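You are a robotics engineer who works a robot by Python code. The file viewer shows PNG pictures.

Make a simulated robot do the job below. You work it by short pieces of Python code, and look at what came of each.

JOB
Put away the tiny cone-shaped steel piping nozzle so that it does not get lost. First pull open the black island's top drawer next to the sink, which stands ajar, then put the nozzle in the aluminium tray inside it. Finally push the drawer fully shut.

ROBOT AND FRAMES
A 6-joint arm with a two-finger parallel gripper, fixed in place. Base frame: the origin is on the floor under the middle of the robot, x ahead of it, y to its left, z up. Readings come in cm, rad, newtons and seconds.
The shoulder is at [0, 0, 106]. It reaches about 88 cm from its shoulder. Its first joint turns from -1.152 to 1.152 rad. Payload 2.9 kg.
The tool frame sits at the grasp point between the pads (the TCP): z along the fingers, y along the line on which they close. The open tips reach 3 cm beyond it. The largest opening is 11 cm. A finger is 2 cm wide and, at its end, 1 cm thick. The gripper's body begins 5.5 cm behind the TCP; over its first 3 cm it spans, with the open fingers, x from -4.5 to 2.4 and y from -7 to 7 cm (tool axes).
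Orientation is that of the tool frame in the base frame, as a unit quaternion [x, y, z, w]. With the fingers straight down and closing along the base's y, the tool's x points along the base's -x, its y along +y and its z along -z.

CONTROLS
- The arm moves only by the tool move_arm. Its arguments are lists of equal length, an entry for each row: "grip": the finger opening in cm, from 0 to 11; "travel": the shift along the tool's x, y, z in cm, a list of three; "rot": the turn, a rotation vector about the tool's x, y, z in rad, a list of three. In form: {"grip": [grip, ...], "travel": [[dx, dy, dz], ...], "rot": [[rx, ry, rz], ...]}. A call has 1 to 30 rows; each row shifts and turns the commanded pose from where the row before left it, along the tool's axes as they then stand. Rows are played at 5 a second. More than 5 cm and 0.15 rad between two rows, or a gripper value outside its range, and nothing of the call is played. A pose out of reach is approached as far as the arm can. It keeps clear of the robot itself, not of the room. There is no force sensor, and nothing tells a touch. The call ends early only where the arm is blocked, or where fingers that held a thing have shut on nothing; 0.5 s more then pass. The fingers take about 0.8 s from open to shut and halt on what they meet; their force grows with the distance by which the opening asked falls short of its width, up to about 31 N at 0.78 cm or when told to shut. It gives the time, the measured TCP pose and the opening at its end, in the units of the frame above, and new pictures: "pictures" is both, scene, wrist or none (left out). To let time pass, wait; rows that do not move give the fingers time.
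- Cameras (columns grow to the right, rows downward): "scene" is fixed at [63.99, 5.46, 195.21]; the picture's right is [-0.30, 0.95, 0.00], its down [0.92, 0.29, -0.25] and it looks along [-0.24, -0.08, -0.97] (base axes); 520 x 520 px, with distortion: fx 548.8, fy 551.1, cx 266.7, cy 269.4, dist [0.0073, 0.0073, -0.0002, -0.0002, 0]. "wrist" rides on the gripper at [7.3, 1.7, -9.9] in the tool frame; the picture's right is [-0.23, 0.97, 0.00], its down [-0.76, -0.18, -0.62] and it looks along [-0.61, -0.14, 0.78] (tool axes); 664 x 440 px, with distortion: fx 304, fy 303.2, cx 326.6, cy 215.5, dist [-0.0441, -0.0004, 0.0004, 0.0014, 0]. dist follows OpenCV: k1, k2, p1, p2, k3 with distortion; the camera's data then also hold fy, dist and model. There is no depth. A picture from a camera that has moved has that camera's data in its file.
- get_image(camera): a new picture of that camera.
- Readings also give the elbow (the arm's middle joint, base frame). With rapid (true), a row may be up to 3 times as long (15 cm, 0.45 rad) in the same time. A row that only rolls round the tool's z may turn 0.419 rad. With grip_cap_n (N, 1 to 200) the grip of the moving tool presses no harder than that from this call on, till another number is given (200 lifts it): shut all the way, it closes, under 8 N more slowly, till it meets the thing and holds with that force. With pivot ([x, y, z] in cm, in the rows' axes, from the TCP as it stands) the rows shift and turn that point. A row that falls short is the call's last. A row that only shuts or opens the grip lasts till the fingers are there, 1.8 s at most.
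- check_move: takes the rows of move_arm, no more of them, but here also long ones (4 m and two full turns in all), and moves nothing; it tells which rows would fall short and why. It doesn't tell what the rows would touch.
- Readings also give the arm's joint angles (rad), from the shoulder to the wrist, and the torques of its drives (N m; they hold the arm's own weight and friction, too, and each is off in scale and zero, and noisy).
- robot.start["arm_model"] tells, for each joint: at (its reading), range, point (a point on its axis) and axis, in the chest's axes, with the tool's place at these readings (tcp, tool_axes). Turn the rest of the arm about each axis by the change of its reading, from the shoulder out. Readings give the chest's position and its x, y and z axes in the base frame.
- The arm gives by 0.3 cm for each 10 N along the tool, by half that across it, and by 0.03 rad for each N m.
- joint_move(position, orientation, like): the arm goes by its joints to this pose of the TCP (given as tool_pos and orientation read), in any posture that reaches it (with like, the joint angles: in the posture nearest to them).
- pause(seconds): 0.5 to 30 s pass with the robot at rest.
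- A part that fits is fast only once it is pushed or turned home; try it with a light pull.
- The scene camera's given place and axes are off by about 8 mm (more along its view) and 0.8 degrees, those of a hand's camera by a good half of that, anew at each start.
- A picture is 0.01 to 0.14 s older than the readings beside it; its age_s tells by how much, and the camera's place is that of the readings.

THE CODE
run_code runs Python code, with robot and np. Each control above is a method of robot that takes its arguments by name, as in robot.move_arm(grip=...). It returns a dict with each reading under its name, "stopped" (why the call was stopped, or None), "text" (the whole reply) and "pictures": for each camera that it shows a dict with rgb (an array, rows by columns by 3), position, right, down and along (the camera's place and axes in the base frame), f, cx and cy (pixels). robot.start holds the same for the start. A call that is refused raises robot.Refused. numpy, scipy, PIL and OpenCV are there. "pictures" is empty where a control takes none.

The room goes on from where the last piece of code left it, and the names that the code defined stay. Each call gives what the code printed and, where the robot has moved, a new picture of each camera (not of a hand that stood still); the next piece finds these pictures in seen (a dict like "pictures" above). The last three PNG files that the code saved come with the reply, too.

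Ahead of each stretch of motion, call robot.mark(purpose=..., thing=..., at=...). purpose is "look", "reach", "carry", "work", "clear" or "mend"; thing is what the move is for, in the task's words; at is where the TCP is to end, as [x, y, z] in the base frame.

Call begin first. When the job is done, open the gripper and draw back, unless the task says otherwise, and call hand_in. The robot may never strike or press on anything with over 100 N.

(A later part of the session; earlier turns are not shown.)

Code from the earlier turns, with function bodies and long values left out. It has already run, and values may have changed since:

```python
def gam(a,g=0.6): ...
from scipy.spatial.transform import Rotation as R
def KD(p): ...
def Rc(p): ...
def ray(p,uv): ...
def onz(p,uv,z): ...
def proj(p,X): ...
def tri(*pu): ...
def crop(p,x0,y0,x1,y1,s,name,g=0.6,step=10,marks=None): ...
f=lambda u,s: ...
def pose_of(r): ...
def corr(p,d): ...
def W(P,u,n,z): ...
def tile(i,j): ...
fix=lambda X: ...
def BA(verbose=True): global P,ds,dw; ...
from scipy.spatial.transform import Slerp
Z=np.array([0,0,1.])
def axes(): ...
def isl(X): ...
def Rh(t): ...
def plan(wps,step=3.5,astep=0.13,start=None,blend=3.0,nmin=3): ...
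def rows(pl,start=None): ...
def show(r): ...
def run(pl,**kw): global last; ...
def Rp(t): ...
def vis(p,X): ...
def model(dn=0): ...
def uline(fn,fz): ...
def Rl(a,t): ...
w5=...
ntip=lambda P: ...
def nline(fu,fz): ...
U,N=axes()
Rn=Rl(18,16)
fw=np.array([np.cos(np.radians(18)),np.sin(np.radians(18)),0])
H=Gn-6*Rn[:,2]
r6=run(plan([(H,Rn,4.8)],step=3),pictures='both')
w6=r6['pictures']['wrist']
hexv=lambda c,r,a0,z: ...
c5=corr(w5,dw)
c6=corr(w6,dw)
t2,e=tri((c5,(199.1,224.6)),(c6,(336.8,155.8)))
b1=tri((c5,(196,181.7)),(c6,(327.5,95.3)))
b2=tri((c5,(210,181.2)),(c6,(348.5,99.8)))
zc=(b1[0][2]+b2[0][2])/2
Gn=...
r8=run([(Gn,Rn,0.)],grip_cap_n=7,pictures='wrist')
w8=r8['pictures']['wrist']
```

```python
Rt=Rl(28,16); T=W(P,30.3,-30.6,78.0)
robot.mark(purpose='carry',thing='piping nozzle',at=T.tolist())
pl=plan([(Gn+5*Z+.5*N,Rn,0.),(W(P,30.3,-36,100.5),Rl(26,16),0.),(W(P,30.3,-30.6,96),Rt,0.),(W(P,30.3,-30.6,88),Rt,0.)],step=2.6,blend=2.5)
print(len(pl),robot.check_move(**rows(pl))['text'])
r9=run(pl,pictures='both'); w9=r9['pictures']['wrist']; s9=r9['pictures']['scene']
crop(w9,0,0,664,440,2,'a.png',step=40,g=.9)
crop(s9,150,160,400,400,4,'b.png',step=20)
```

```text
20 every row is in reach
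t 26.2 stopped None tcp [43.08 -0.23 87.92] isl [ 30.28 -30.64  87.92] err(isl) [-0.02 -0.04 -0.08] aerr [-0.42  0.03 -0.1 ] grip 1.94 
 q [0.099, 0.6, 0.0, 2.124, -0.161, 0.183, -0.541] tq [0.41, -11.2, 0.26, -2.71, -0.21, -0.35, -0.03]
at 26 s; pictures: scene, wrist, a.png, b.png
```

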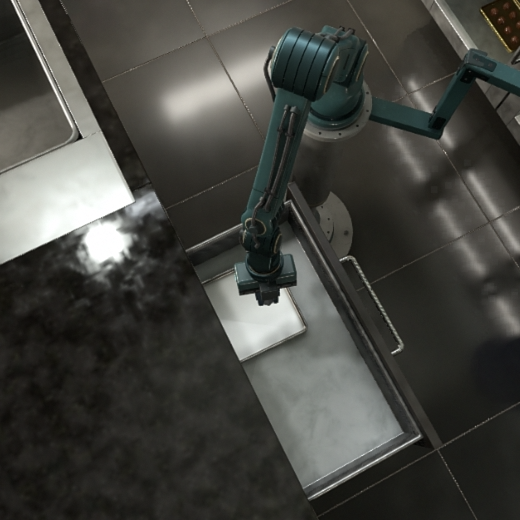

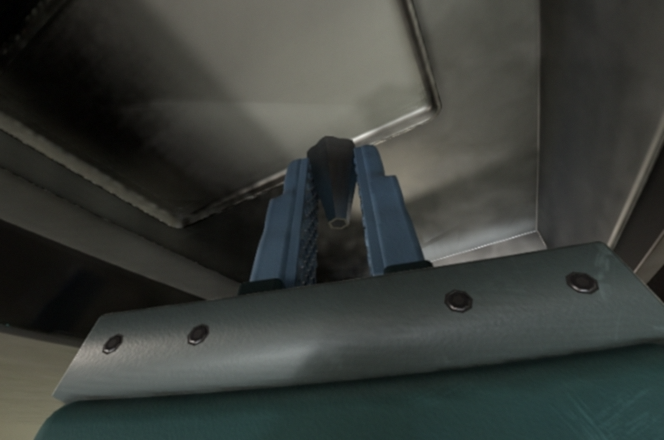

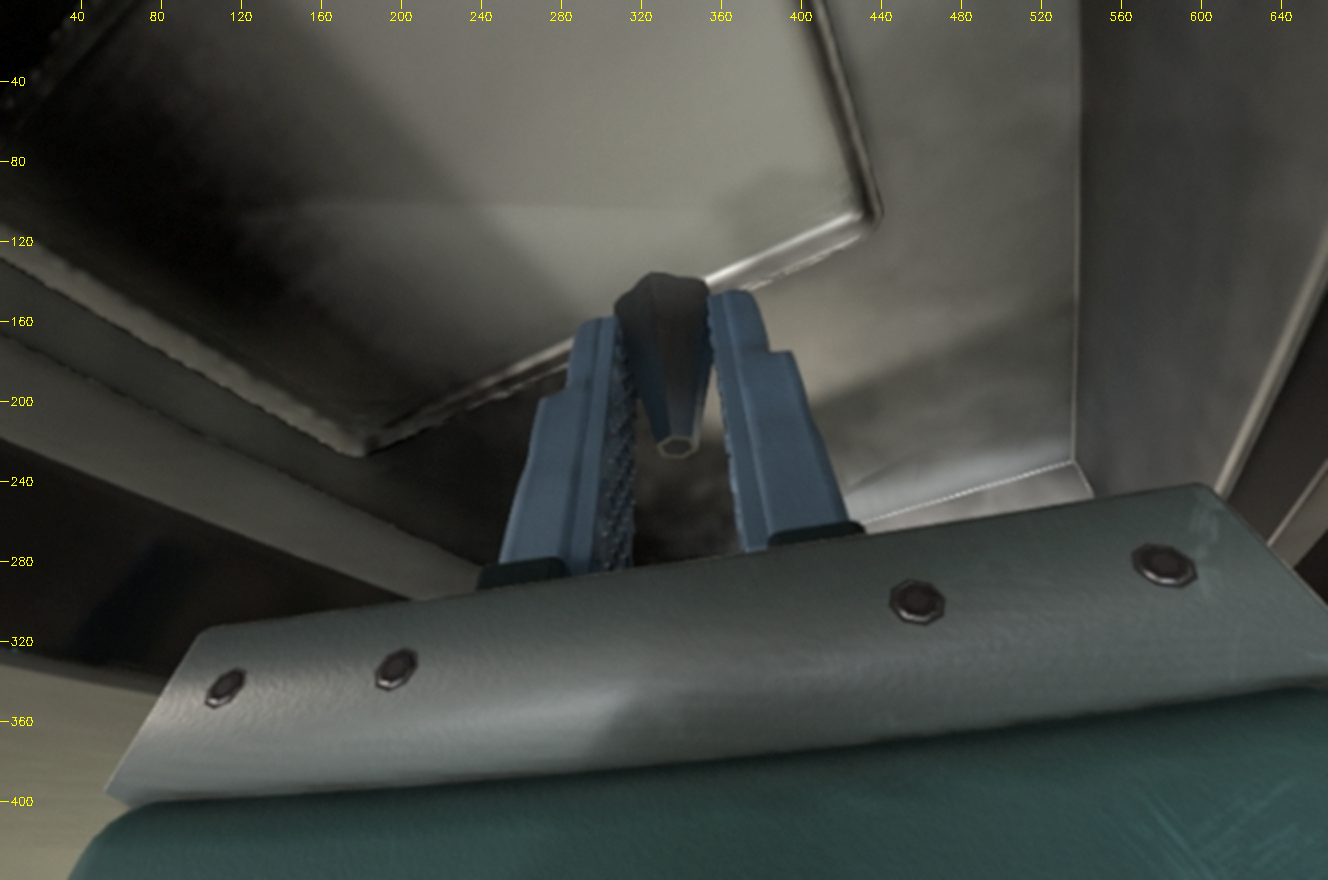

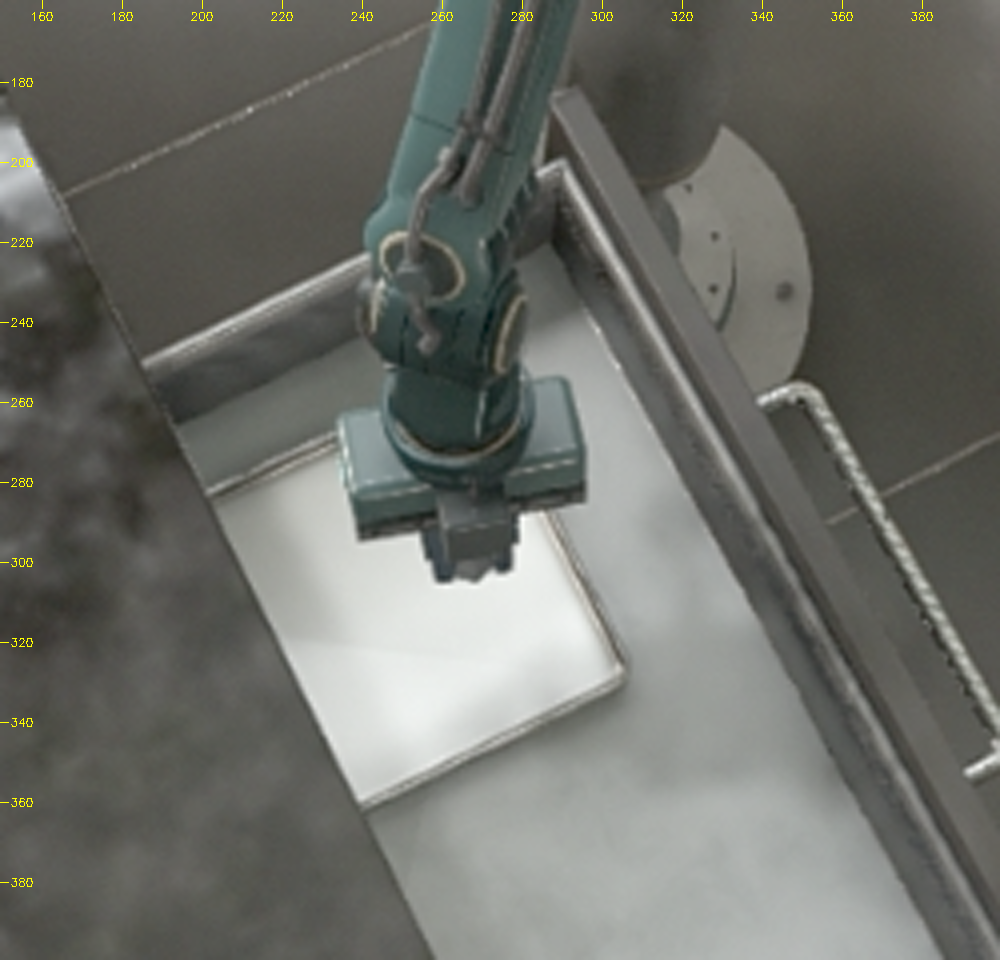

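```python
c9=corr(w9,dw); cs=corr(s9,ds)
X,e=tri((c9,(536.3,230.3)),(cs,(403,431.8))); print('drawer floor corner',isl(X),e)
crop(w9,240,110,440,290,6,'a.png',g=.5)
crop(w9,380,60,460,150,10,'b.png',g=.8,step=5)
crop(s9,280,305,315,345,24,'c.png',g=1,step=5)
```

```text
drawer floor corner [ 67.86 -17.14  73.94] [0.03, 0.03]
at 26 s; pictures: a.png, b.png, c.png
```

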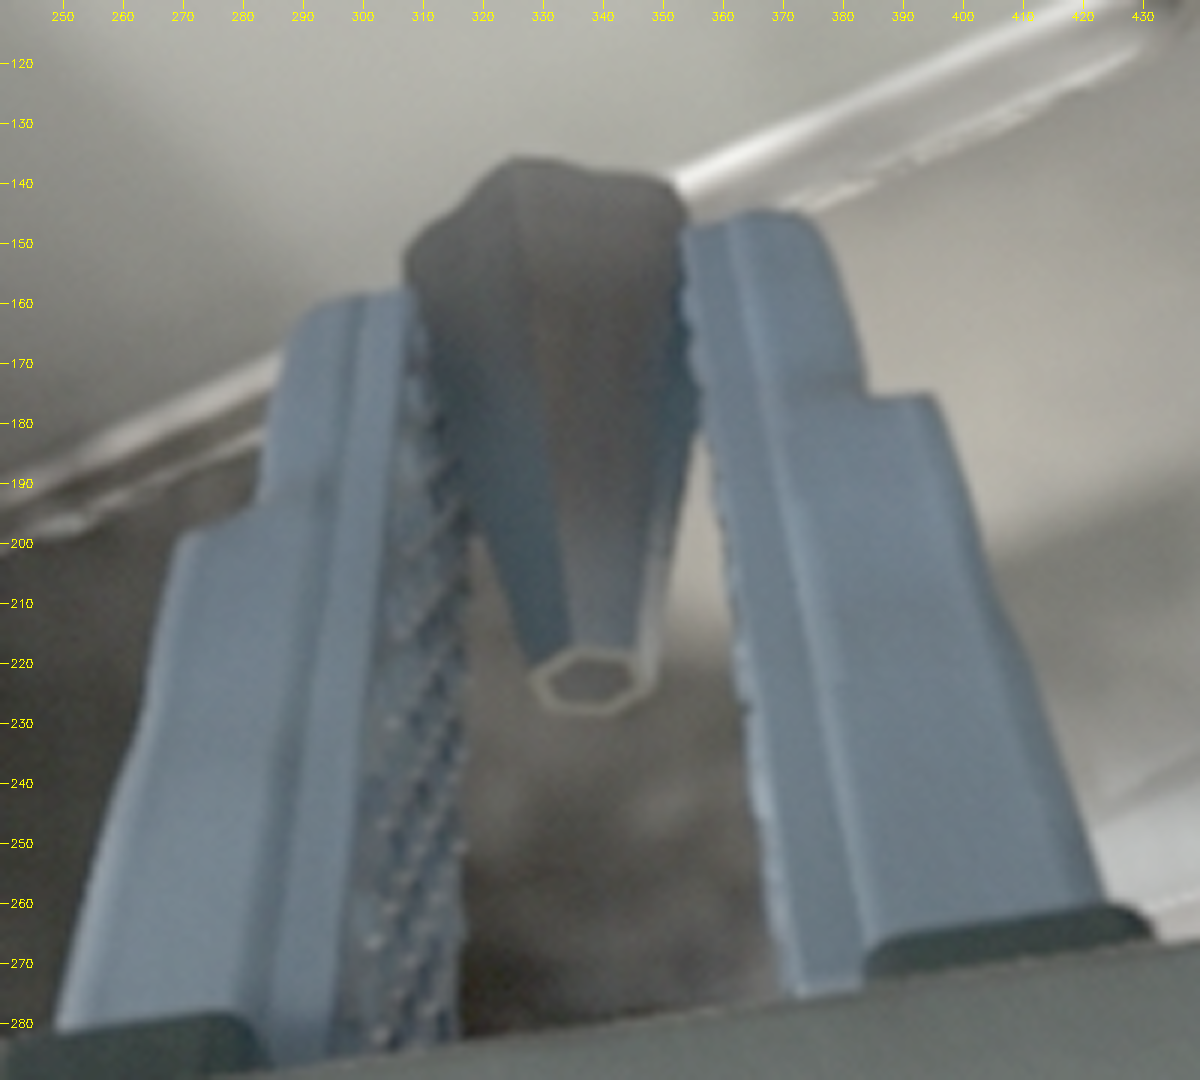

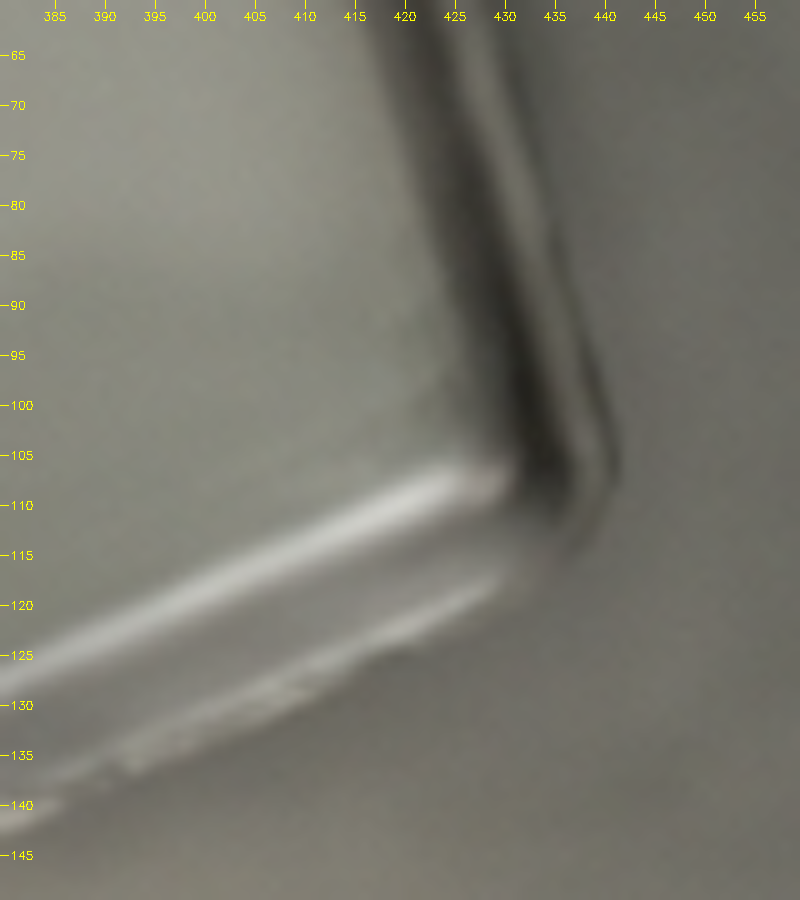

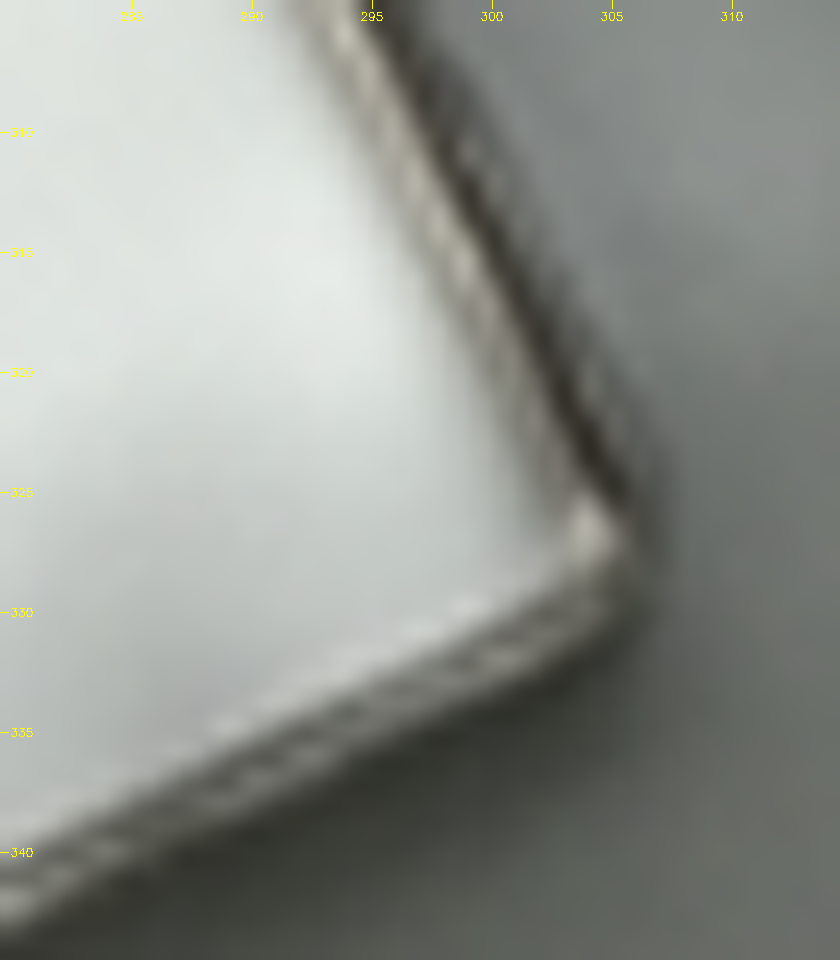

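```python
for a,b in[((426,104.5),(302.3,327.5)),((436,115),(305.5,329.5))]:
    X,e=tri((c9,a),(cs,b)); print(isl(X),e)
T=W(P,30.3,-31.0,77.95)
print('cam',isl(T+Rt@[7.3,1.7,-9.9]),'body',[isl(T+Rt@[x,-7,z]) for x in(-4.5,2.4) for z in(-5.5,-12)])
robot.mark(purpose='carry',thing='piping nozzle',at=T.tolist())
pl=plan([(T+.5*Z,Rt,0.)],step=2.)+[(T+.2*Z,Rt,0.),(T,Rt,0.)]
r10=run(pl,pictures='both'); w10=r10['pictures']['wrist']
crop(w10,240,90,440,270,6,'a.png',g=.7)
```

```text
[ 38.5  -25.73  74.47] [0.12, 0.12]
[ 39.27 -25.36  75.21] [0.16, 0.16]
cam [ 21.48 -26.52  85.45] body [array([ 30.94, -38.52,  84.48]), array([ 29.22, -37.99,  90.73]), array([ 24.59, -36.57,  82.58]), array([ 22.88, -36.05,  88.82])]
t 28.4 stopped None tcp [43.47 -0.64 78.08] isl [ 30.27 -31.21  78.08] err(isl) [-0.03 -0.21  0.13] aerr [-0.42  0.02 -0.13] grip 1.94 
 q [0.106, 0.869, 0.0, 2.08, -0.159, -0.038, -0.583] tq [0.29, -11.77, 0.22, -2.17, -0.2, -0.29, -0.04]
at 28 s; pictures: scene, wrist, a.png
```

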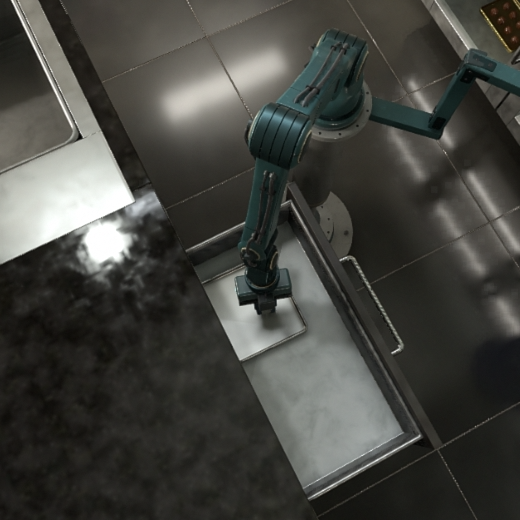

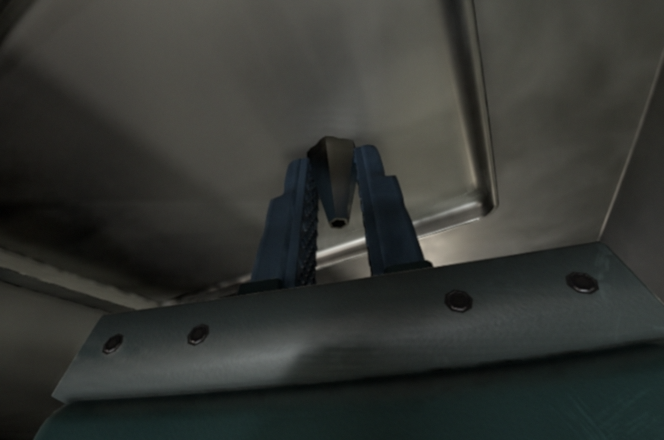

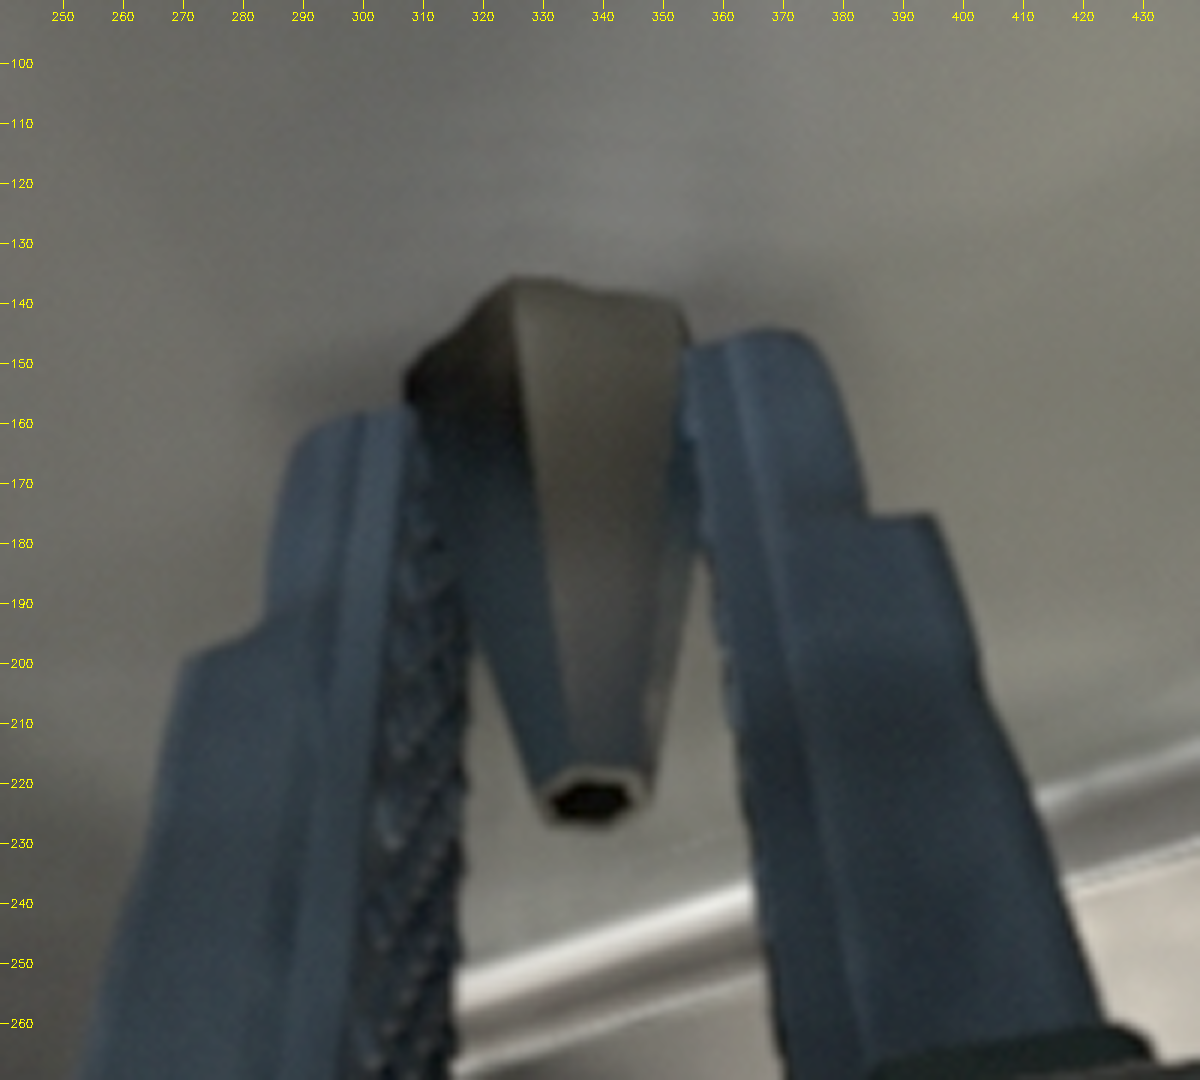

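```python
T2=T-.17*Z; Up=W(P,30.3,-30.3,87)
run([(T2,Rt,0.)])
robot.mark(purpose='clear',thing='piping nozzle',at=Up.tolist())
pl=[(T2,Rt,4.0)]+plan([(Up,Rt,4.0)],start=dict(p=T2,R=Rt,g=4.),step=2.6)
r11=run(pl,pictures='both'); w11=r11['pictures']['wrist']; s11=r11['pictures']['scene']
crop(w11,220,0,460,200,5,'a.png',g=.7)
crop(s11,190,230,330,375,7,'b.png',g=.9)
```

```text
t 28.9 stopped None tcp [43.44 -0.65 78.04] isl [ 30.24 -31.19  78.04] err(isl) [-0.06 -0.19  0.26] aerr [-0.24 -0.18 -0.04] grip 1.94 
 q [0.106, 0.871, 0.0, 2.082, -0.159, -0.044, -0.585] tq [0.5, -10.34, 0.22, -0.8, 0.05, -0.04, -0.04]
t 31.1 stopped None tcp [42.82  0.   87.15] isl [ 30.26 -30.29  87.15] err(isl) [-0.04  0.01  0.15] aerr [-0.24 -0.18 -0.04] grip 4.08 
 q [0.096, 0.62, 0.0, 2.138, -0.157, 0.148, -0.543] tq [0.42, -11.46, 0.22, -2.64, -0.33, -0.19, -0.05]
at 31 s; pictures: scene, wrist, a.png, b.png
```

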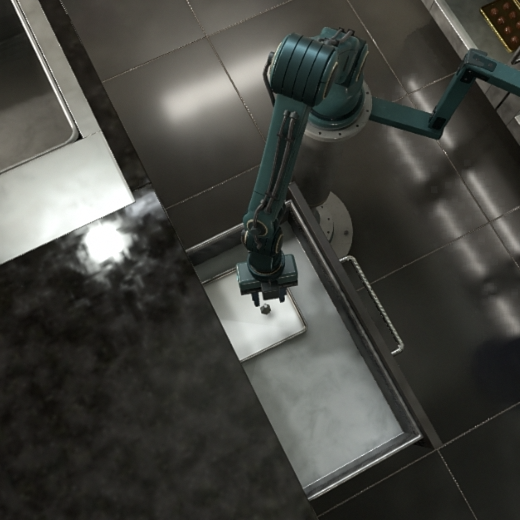

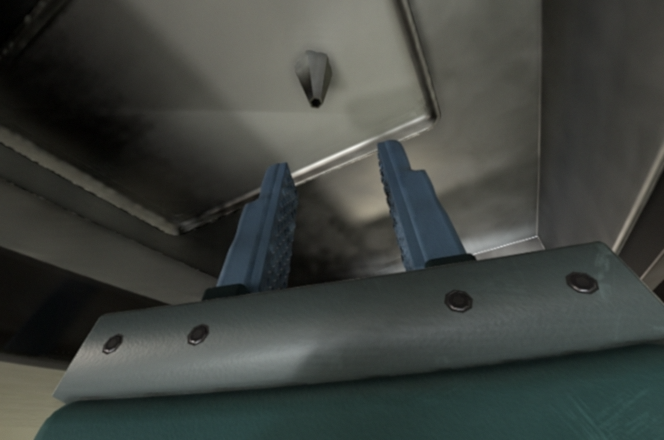

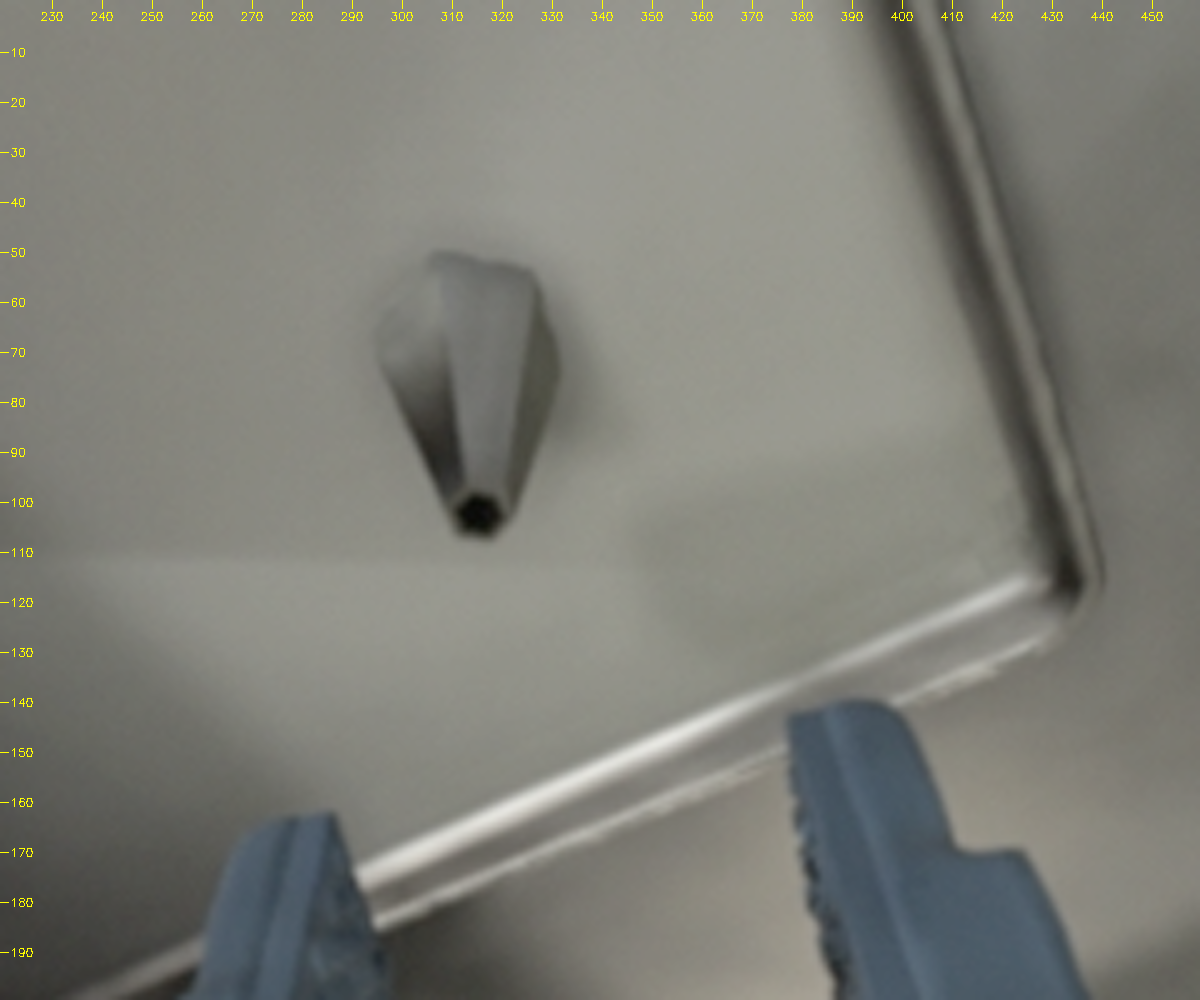

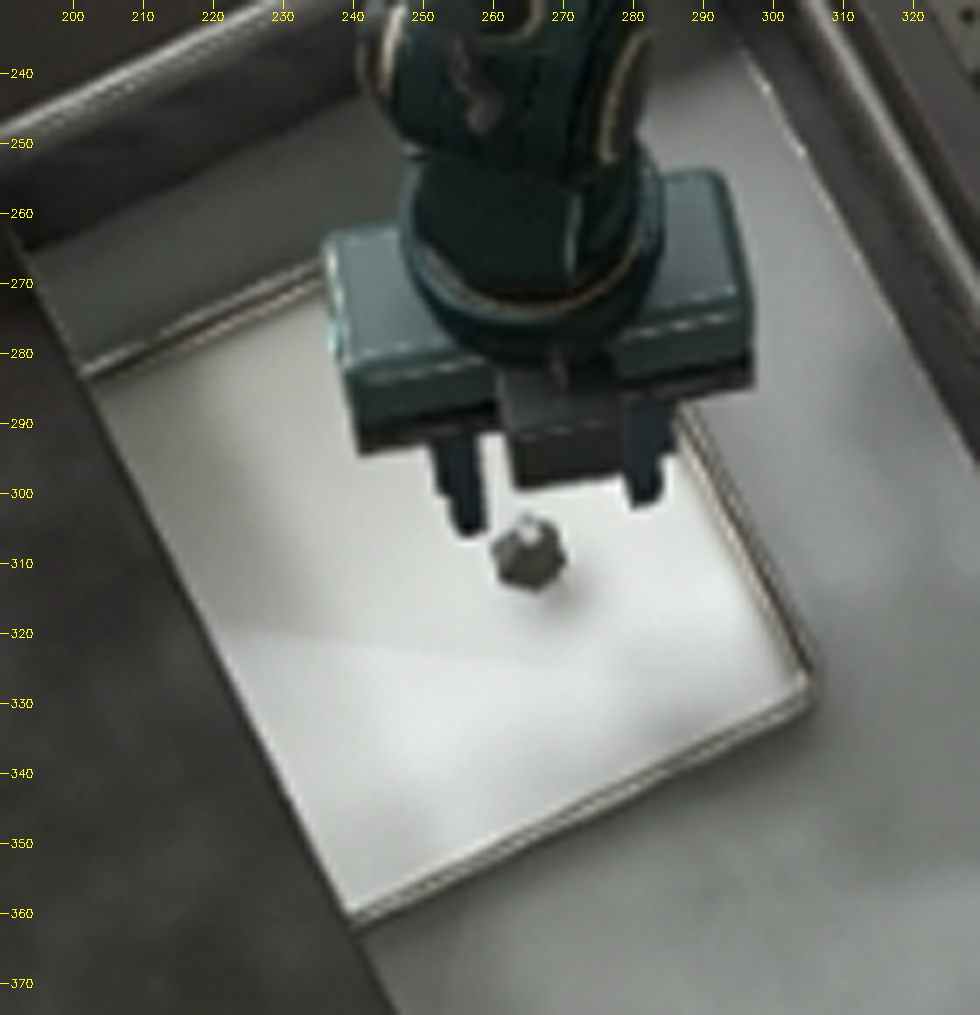

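```python
Rq=Rp(np.radians(35)); off=1.6*Rq[:,0]-1.5*Rq[:,2]
def Q(barn): return W(P,41.2,barn,82.8)+off
Q0=Q(-8.0)
mix=lambda a,b,s:Slerp([0,1],R.from_matrix([a,b]))(s).as_matrix()
plq=plan([(W(P,32,-26.5,94.5),mix(Rt,Rq,.2),4.),(W(P,39.5,-9,94.5),mix(Rt,Rq,.72),4.),(Q0+6*Z,mix(Rt,Rq,.92),4.),(Q0,Rq,4.)],step=3,astep=.125,blend=2.5)
for p,M,g in plq: print(isl(p),'lowest tip',isl(min([p+M@[x,y,3] for x in(-1,1) for y in(-3,3)],key=lambda v:v[2])),'min n',min(isl(p+M@[x,y,3])[1] for x in(-1,1) for y in(-3,3)).round(1),'cam',isl(p+M@[7.3,1.7,-9.9]))
print(robot.check_move(**rows(plq+[(Q(-25),Rq,4.),(Q(-41),Rq,4.)]))['text'])
print('body at shut',[isl(Q(-40.5)+Rq@[-4.5,0,z]) for z in(-5.5,-8.5)])
for uv in[(372,296),(381,313)]: print(isl(onz(corr(s11,ds),uv,82.8)))
```

```text
[ 30.49 -29.88  87.83] lowest tip [ 31.34 -27.01  84.66] min n -33.3 cam [ 21.76 -25.1   95.27]
[ 30.87 -29.03  89.5 ] lowest tip [ 31.9  -26.26  86.3 ] min n -32.5 cam [ 22.36 -23.68  96.79]
[ 31.44 -27.76  92.01] lowest tip [ 32.74 -25.15  88.77] min n -31.3 cam [ 23.31 -21.57  99.07]
[ 32.14 -26.17  93.91] lowest tip [ 33.71 -23.74  90.64] min n -29.8 cam [ 24.49 -19.15 100.72]
[ 33.13 -23.85  94.5 ] lowest tip [ 34.98 -21.67  91.21] min n -27.5 cam [ 26.09 -15.99 101.04]
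[ 34.26 -21.22  94.5 ] lowest tip [ 36.37 -19.3   91.2 ] min n -24.9 cam [ 27.93 -12.56 100.74]
[ 35.39 -18.59  94.5 ] lowest tip [ 37.72 -16.96  91.2 ] min n -22.3 cam [ 29.85  -9.2  100.44]
[ 36.52 -15.96  94.5 ] lowest tip [ 39.05 -14.65  91.2 ] min n -19.6 cam [ 31.84  -5.93 100.14]
[ 37.65 -13.32  94.5 ] lowest tip [ 40.35 -12.34  91.22] min n -16.8 cam [33.89 -2.76 99.84]
[ 38.77 -10.72  94.44] lowest tip [ 41.6  -10.09  91.19] min n -14.1 cam [35.99  0.28 99.48]
[39.73 -8.61 93.43] lowest tip [42.67 -8.36 90.22] min n -11.8 cam [38.04  2.74 98.17]
[40.52 -7.1  91.27] lowest tip [43.52 -7.25 88.11] min n -10.1 cam [40.01  4.49 95.7 ]
[41.05 -6.1  88.75] lowest tip [44.07 -6.6  85.64] min n -8.9 cam [41.56  5.58 92.93]
[41.2  -5.83 85.98] lowest tip [44.21 -6.55 82.91] min n -8.5 cam [42.37  5.85 90.01]
[41.2  -5.83 84.07] lowest tip [44.21 -6.67 81.02] min n -8.4 cam [42.72  5.84 88.03]
[41.2  -5.83 83.11] lowest tip [38.2  -6.73 80.08] min n -8.4 cam [42.9   5.83 87.03]
every row is in reach
body at shut [array([ 41.2 , -38.86,  90.2 ]), array([ 41.2 , -37.14,  92.65])]
[ 40.1  -10.81  82.8 ]
[ 44.07 -10.94  82.8 ]
at 31 s; pictures: scene, wrist
```

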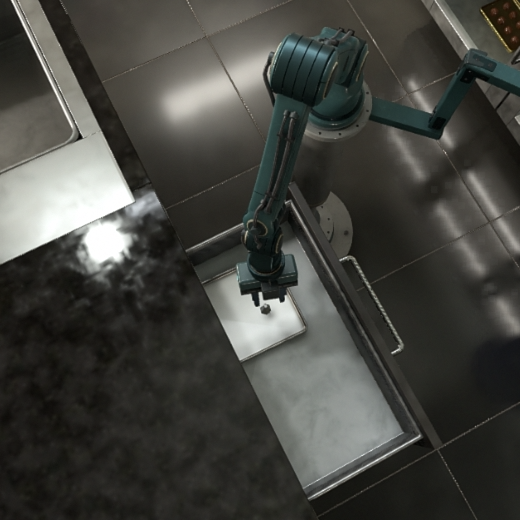

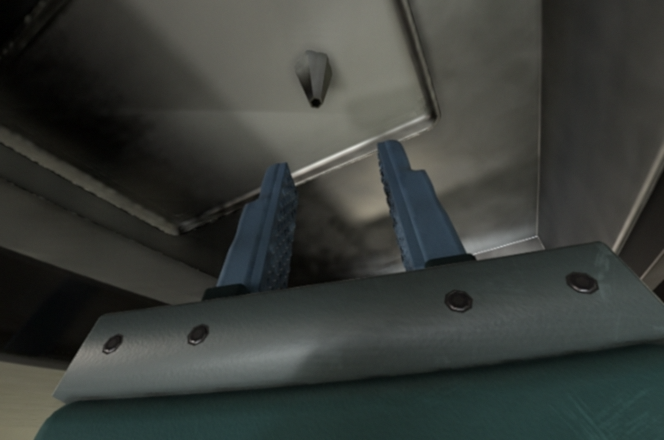

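```python
robot.mark(purpose='reach',thing='top drawer handle',at=Q0.tolist())
r12=run(plq,pictures='both'); w12=r12['pictures']['wrist']; s12=r12['pictures']['scene']
crop(w12,0,0,664,440,2,'a.png',step=40,g=.5,marks=vis(corr(w12,dw),model(24.1)))
```

```text
t 34.7 stopped None tcp [33.31 25.05 83.19] isl [41.26 -5.86 83.19] err(isl) [ 0.06 -0.03  0.08] aerr [-0.15 -0.13 -0.29] grip 4.08 
 q [-1.012, 0.867, 0.0, 1.981, 0.644, 0.367, 1.578] tq [-0.21, -12.61, 0.23, -2.13, 1.17, 0.08, 0.01]
at 35 s; pictures: scene, wrist, a.png
```

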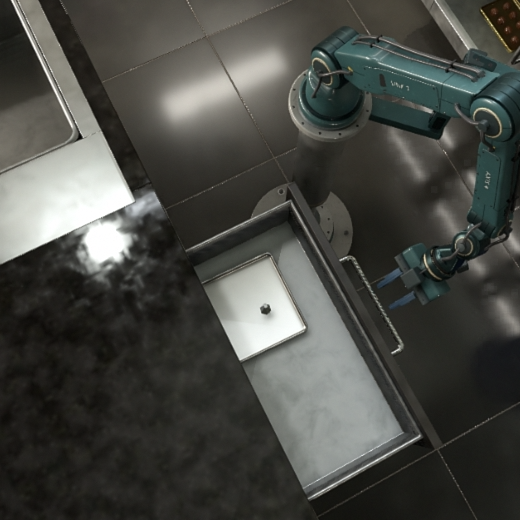

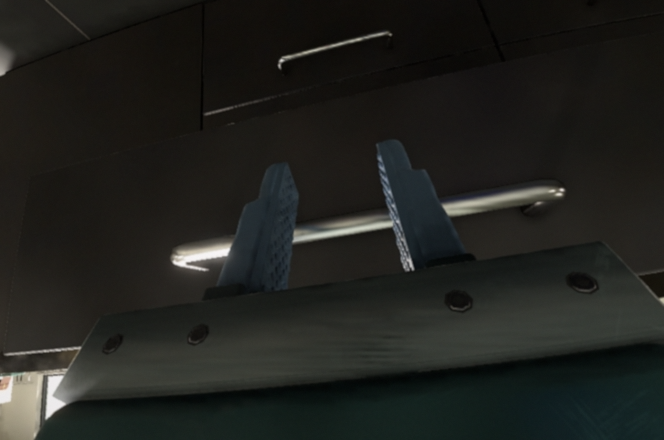

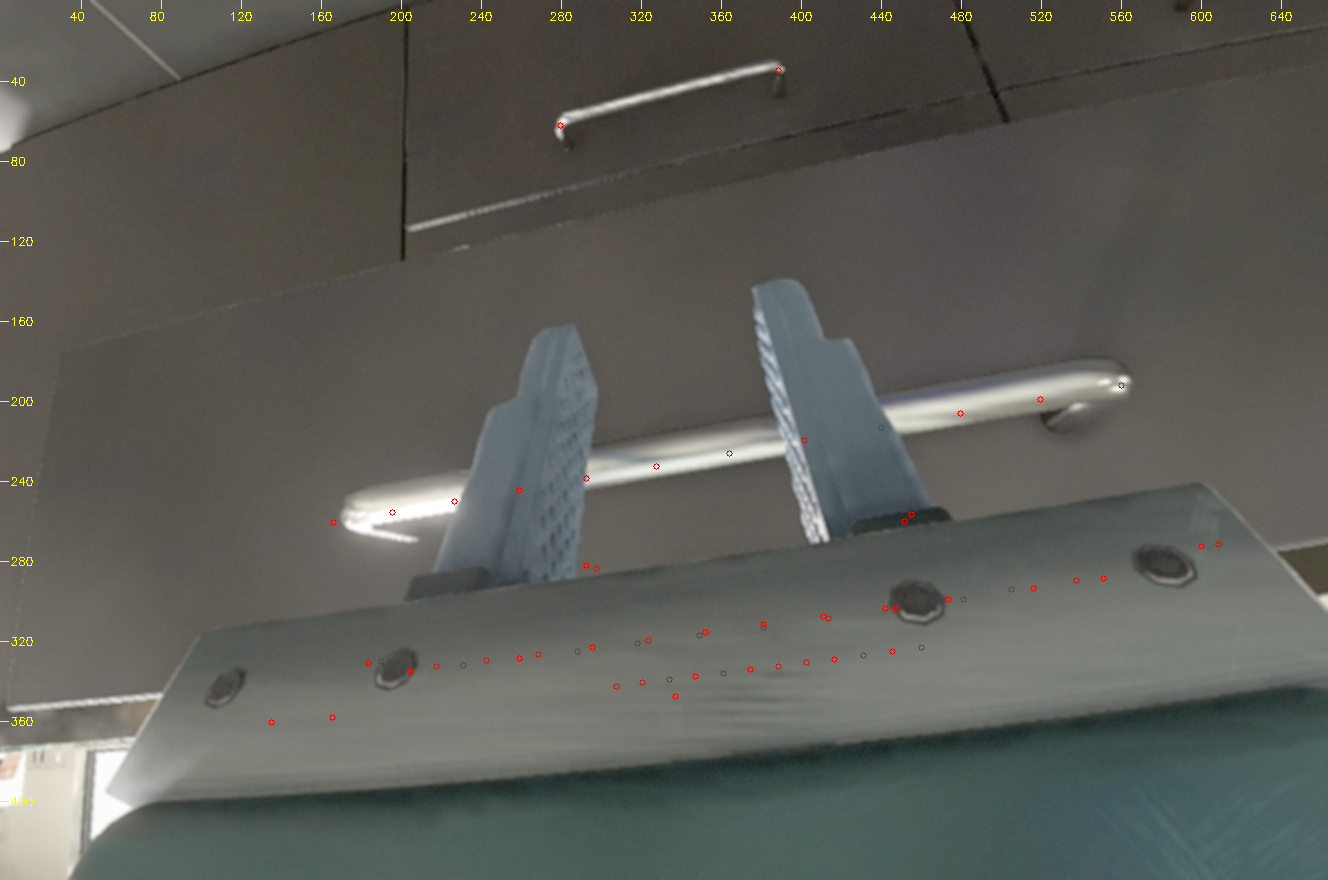

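```python
def Q(barn): return W(P,41.2,barn,82.55)+off
robot.mark(purpose='work',thing='top drawer',at=Q(-40.3).tolist())
st=np.array([.8,.9,.8,.8,1.0,1.3]+[1.7]*13+[1.4,1.0,.6]); ns=-8-np.cumsum(st)/st.sum()*30.8
r13=run([(Q(n),Rq,4.) for n in ns],pictures='both'); w13=r13['pictures']['wrist']; s13=r13['pictures']['scene']
crop(w13,0,0,664,440,2,'a.png',step=40,g=.5,marks=vis(corr(w13,dw),model(-38.8-P['hn'])))
crop(s13,150,200,380,520,4,'b.png',step=20)
```

```text
t 39.5 stopped None tcp [55.13  3.32 82.83] isl [ 41.31 -36.66  82.83] err(isl) [ 0.11 -0.03 -0.03] aerr [-0.18  0.15 -0.33] grip 4.08 
 q [-0.3, 0.949, 0.0, 1.71, 0.536, 0.141, 0.911] tq [0.78, -17.12, 0.17, -4.21, 1.61, -0.93, -0.01]
at 39 s; pictures: scene, wrist, a.png, b.png
```

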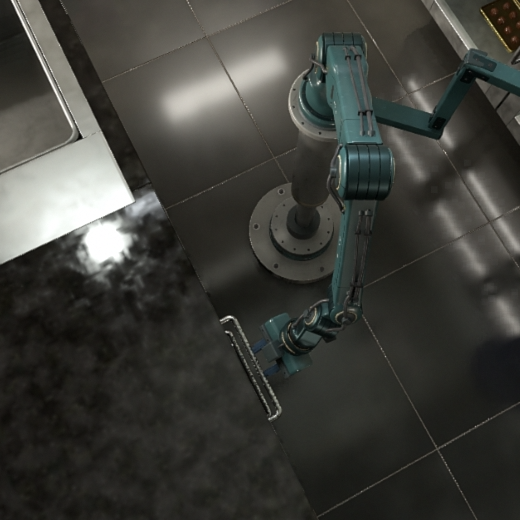

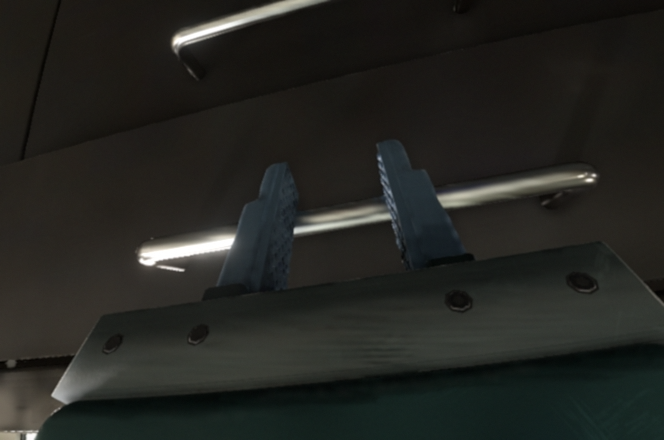

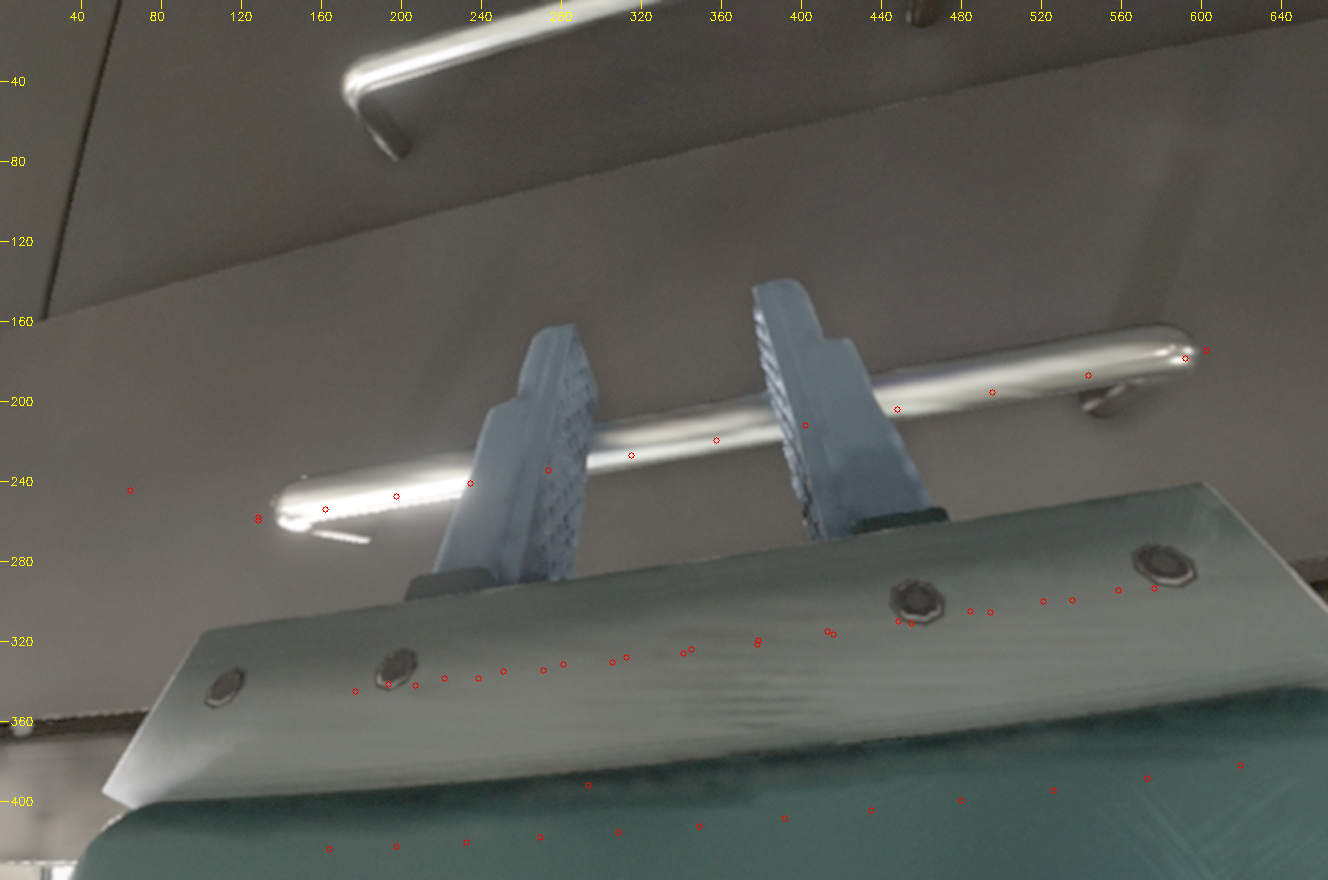

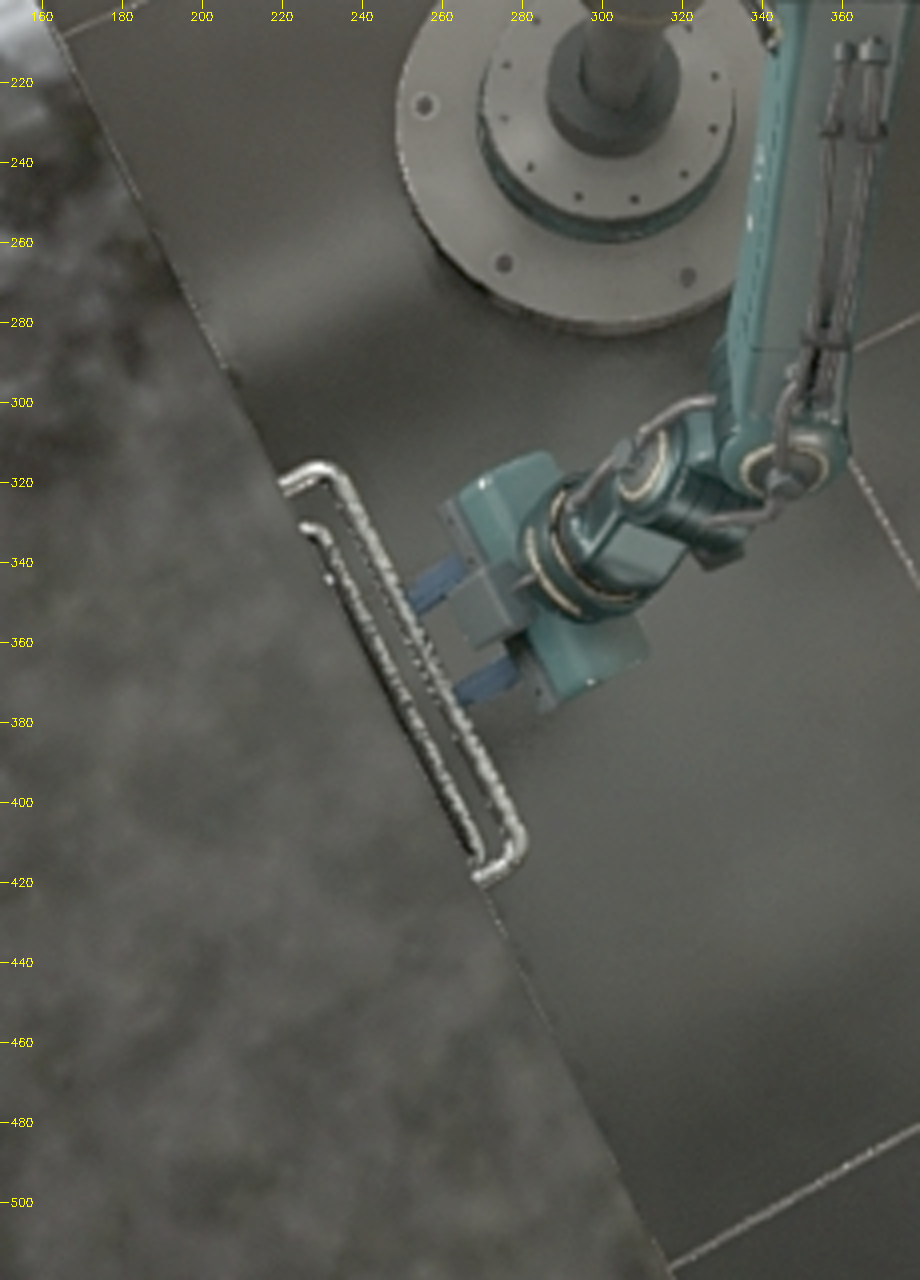

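```python
from scipy.ndimage import map_coordinates
def prof(s,z,us):
    cs=corr(s,ds); g=s['rgb'].astype(float).mean(2); ns=np.arange(-42.4,-37,.1); o=[]
    for n in ns:
        uv=proj(cs,[W(P,u,n,z) for u in us]); o.append(map_coordinates(g,uv[:,::-1].T,order=1).mean())
    return ns,np.array(o)
us=np.r_[np.arange(33,37,.2),np.arange(45.5,50,.2)]
ns_,o=prof(s13,82.6,us); print([(round(float(a),1),int(b)) for a,b in zip(ns_,o)])
X,e=tri((corr(s13,ds),(228,332)),(corr(w13,dw),(177,40))); print(isl(X),e)
```

```text
[(-42.4, 45), (-42.3, 45), (-42.2, 45), (-42.1, 44), (-42.0, 44), (-41.9, 43), (-41.8, 42), (-41.7, 41), (-41.6, 42), (-41.5, 39), (-41.4, 33), (-41.3, 25), (-41.2, 23), (-41.1, 27), (-41.0, 38), (-40.9, 55), (-40.8, 76), (-40.7, 94), (-40.6, 100), (-40.5, 88), (-40.4, 65), (-40.3, 46), (-40.2, 38), (-40.1, 37), (-40.0, 39), (-39.9, 40), (-39.8, 40), (-39.7, 40), (-39.6, 40), (-39.5, 40), (-39.4, 38), (-39.3, 35), (-39.2, 34), (-39.1, 40), (-39.0, 53), (-38.9, 73), (-38.8, 97), (-38.7, 114), (-38.6, 122), (-38.5, 118), (-38.4, 104), (-38.3, 78), (-38.2, 54), (-38.1, 40), (-38.0, 36), (-37.9, 37), (-37.8, 39), (-37.7, 39), (-37.6, 39), (-37.5, 40), (-37.4, 40), (-37.3, 40), (-37.2, 40), (-37.1, 41)]
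[ 30.68 -40.91  65.88] [0.08, 0.08]
at 39 s; pictures: none, as the robot has not moved
```

```python
robot.mark(purpose='work',thing='top drawer',at=Q(-40.8).tolist())
r14=run([(Q(n),Rq,4.) for n in(-39.3,-39.85,-40.3,-40.65,-40.9)],pictures='both'); w14=r14['pictures']['wrist']; s14=r14['pictures']['scene']
ns_,o=prof(s14,82.6,us); print([(round(float(a),1),int(b)) for a,b in zip(ns_,o)][8:32])
crop(w14,0,0,664,440,2,'a.png',step=40,g=.5)
```

```text
t 40.7 stopped None tcp [56.47  1.87 82.82] isl [ 41.23 -38.63  82.82] err(isl) [ 0.03  0.1  -0.04] aerr [-0.18  0.15 -0.33] grip 4.08 
 q [-0.265, 0.965, 0.0, 1.667, 0.525, 0.152, 0.869] tq [3.46, -16.33, 0.27, -5.58, 2.28, -1.42, -0.12]
[(-41.6, 43), (-41.5, 42), (-41.4, 35), (-41.3, 23), (-41.2, 16), (-41.1, 15), (-41.0, 21), (-40.9, 31), (-40.8, 49), (-40.7, 74), (-40.6, 95), (-40.5, 108), (-40.4, 111), (-40.3, 102), (-40.2, 82), (-40.1, 59), (-40.0, 43), (-39.9, 37), (-39.8, 37), (-39.7, 38), (-39.6, 38), (-39.5, 38), (-39.4, 38), (-39.3, 38)]
at 41 s; pictures: scene, wrist, a.png
```

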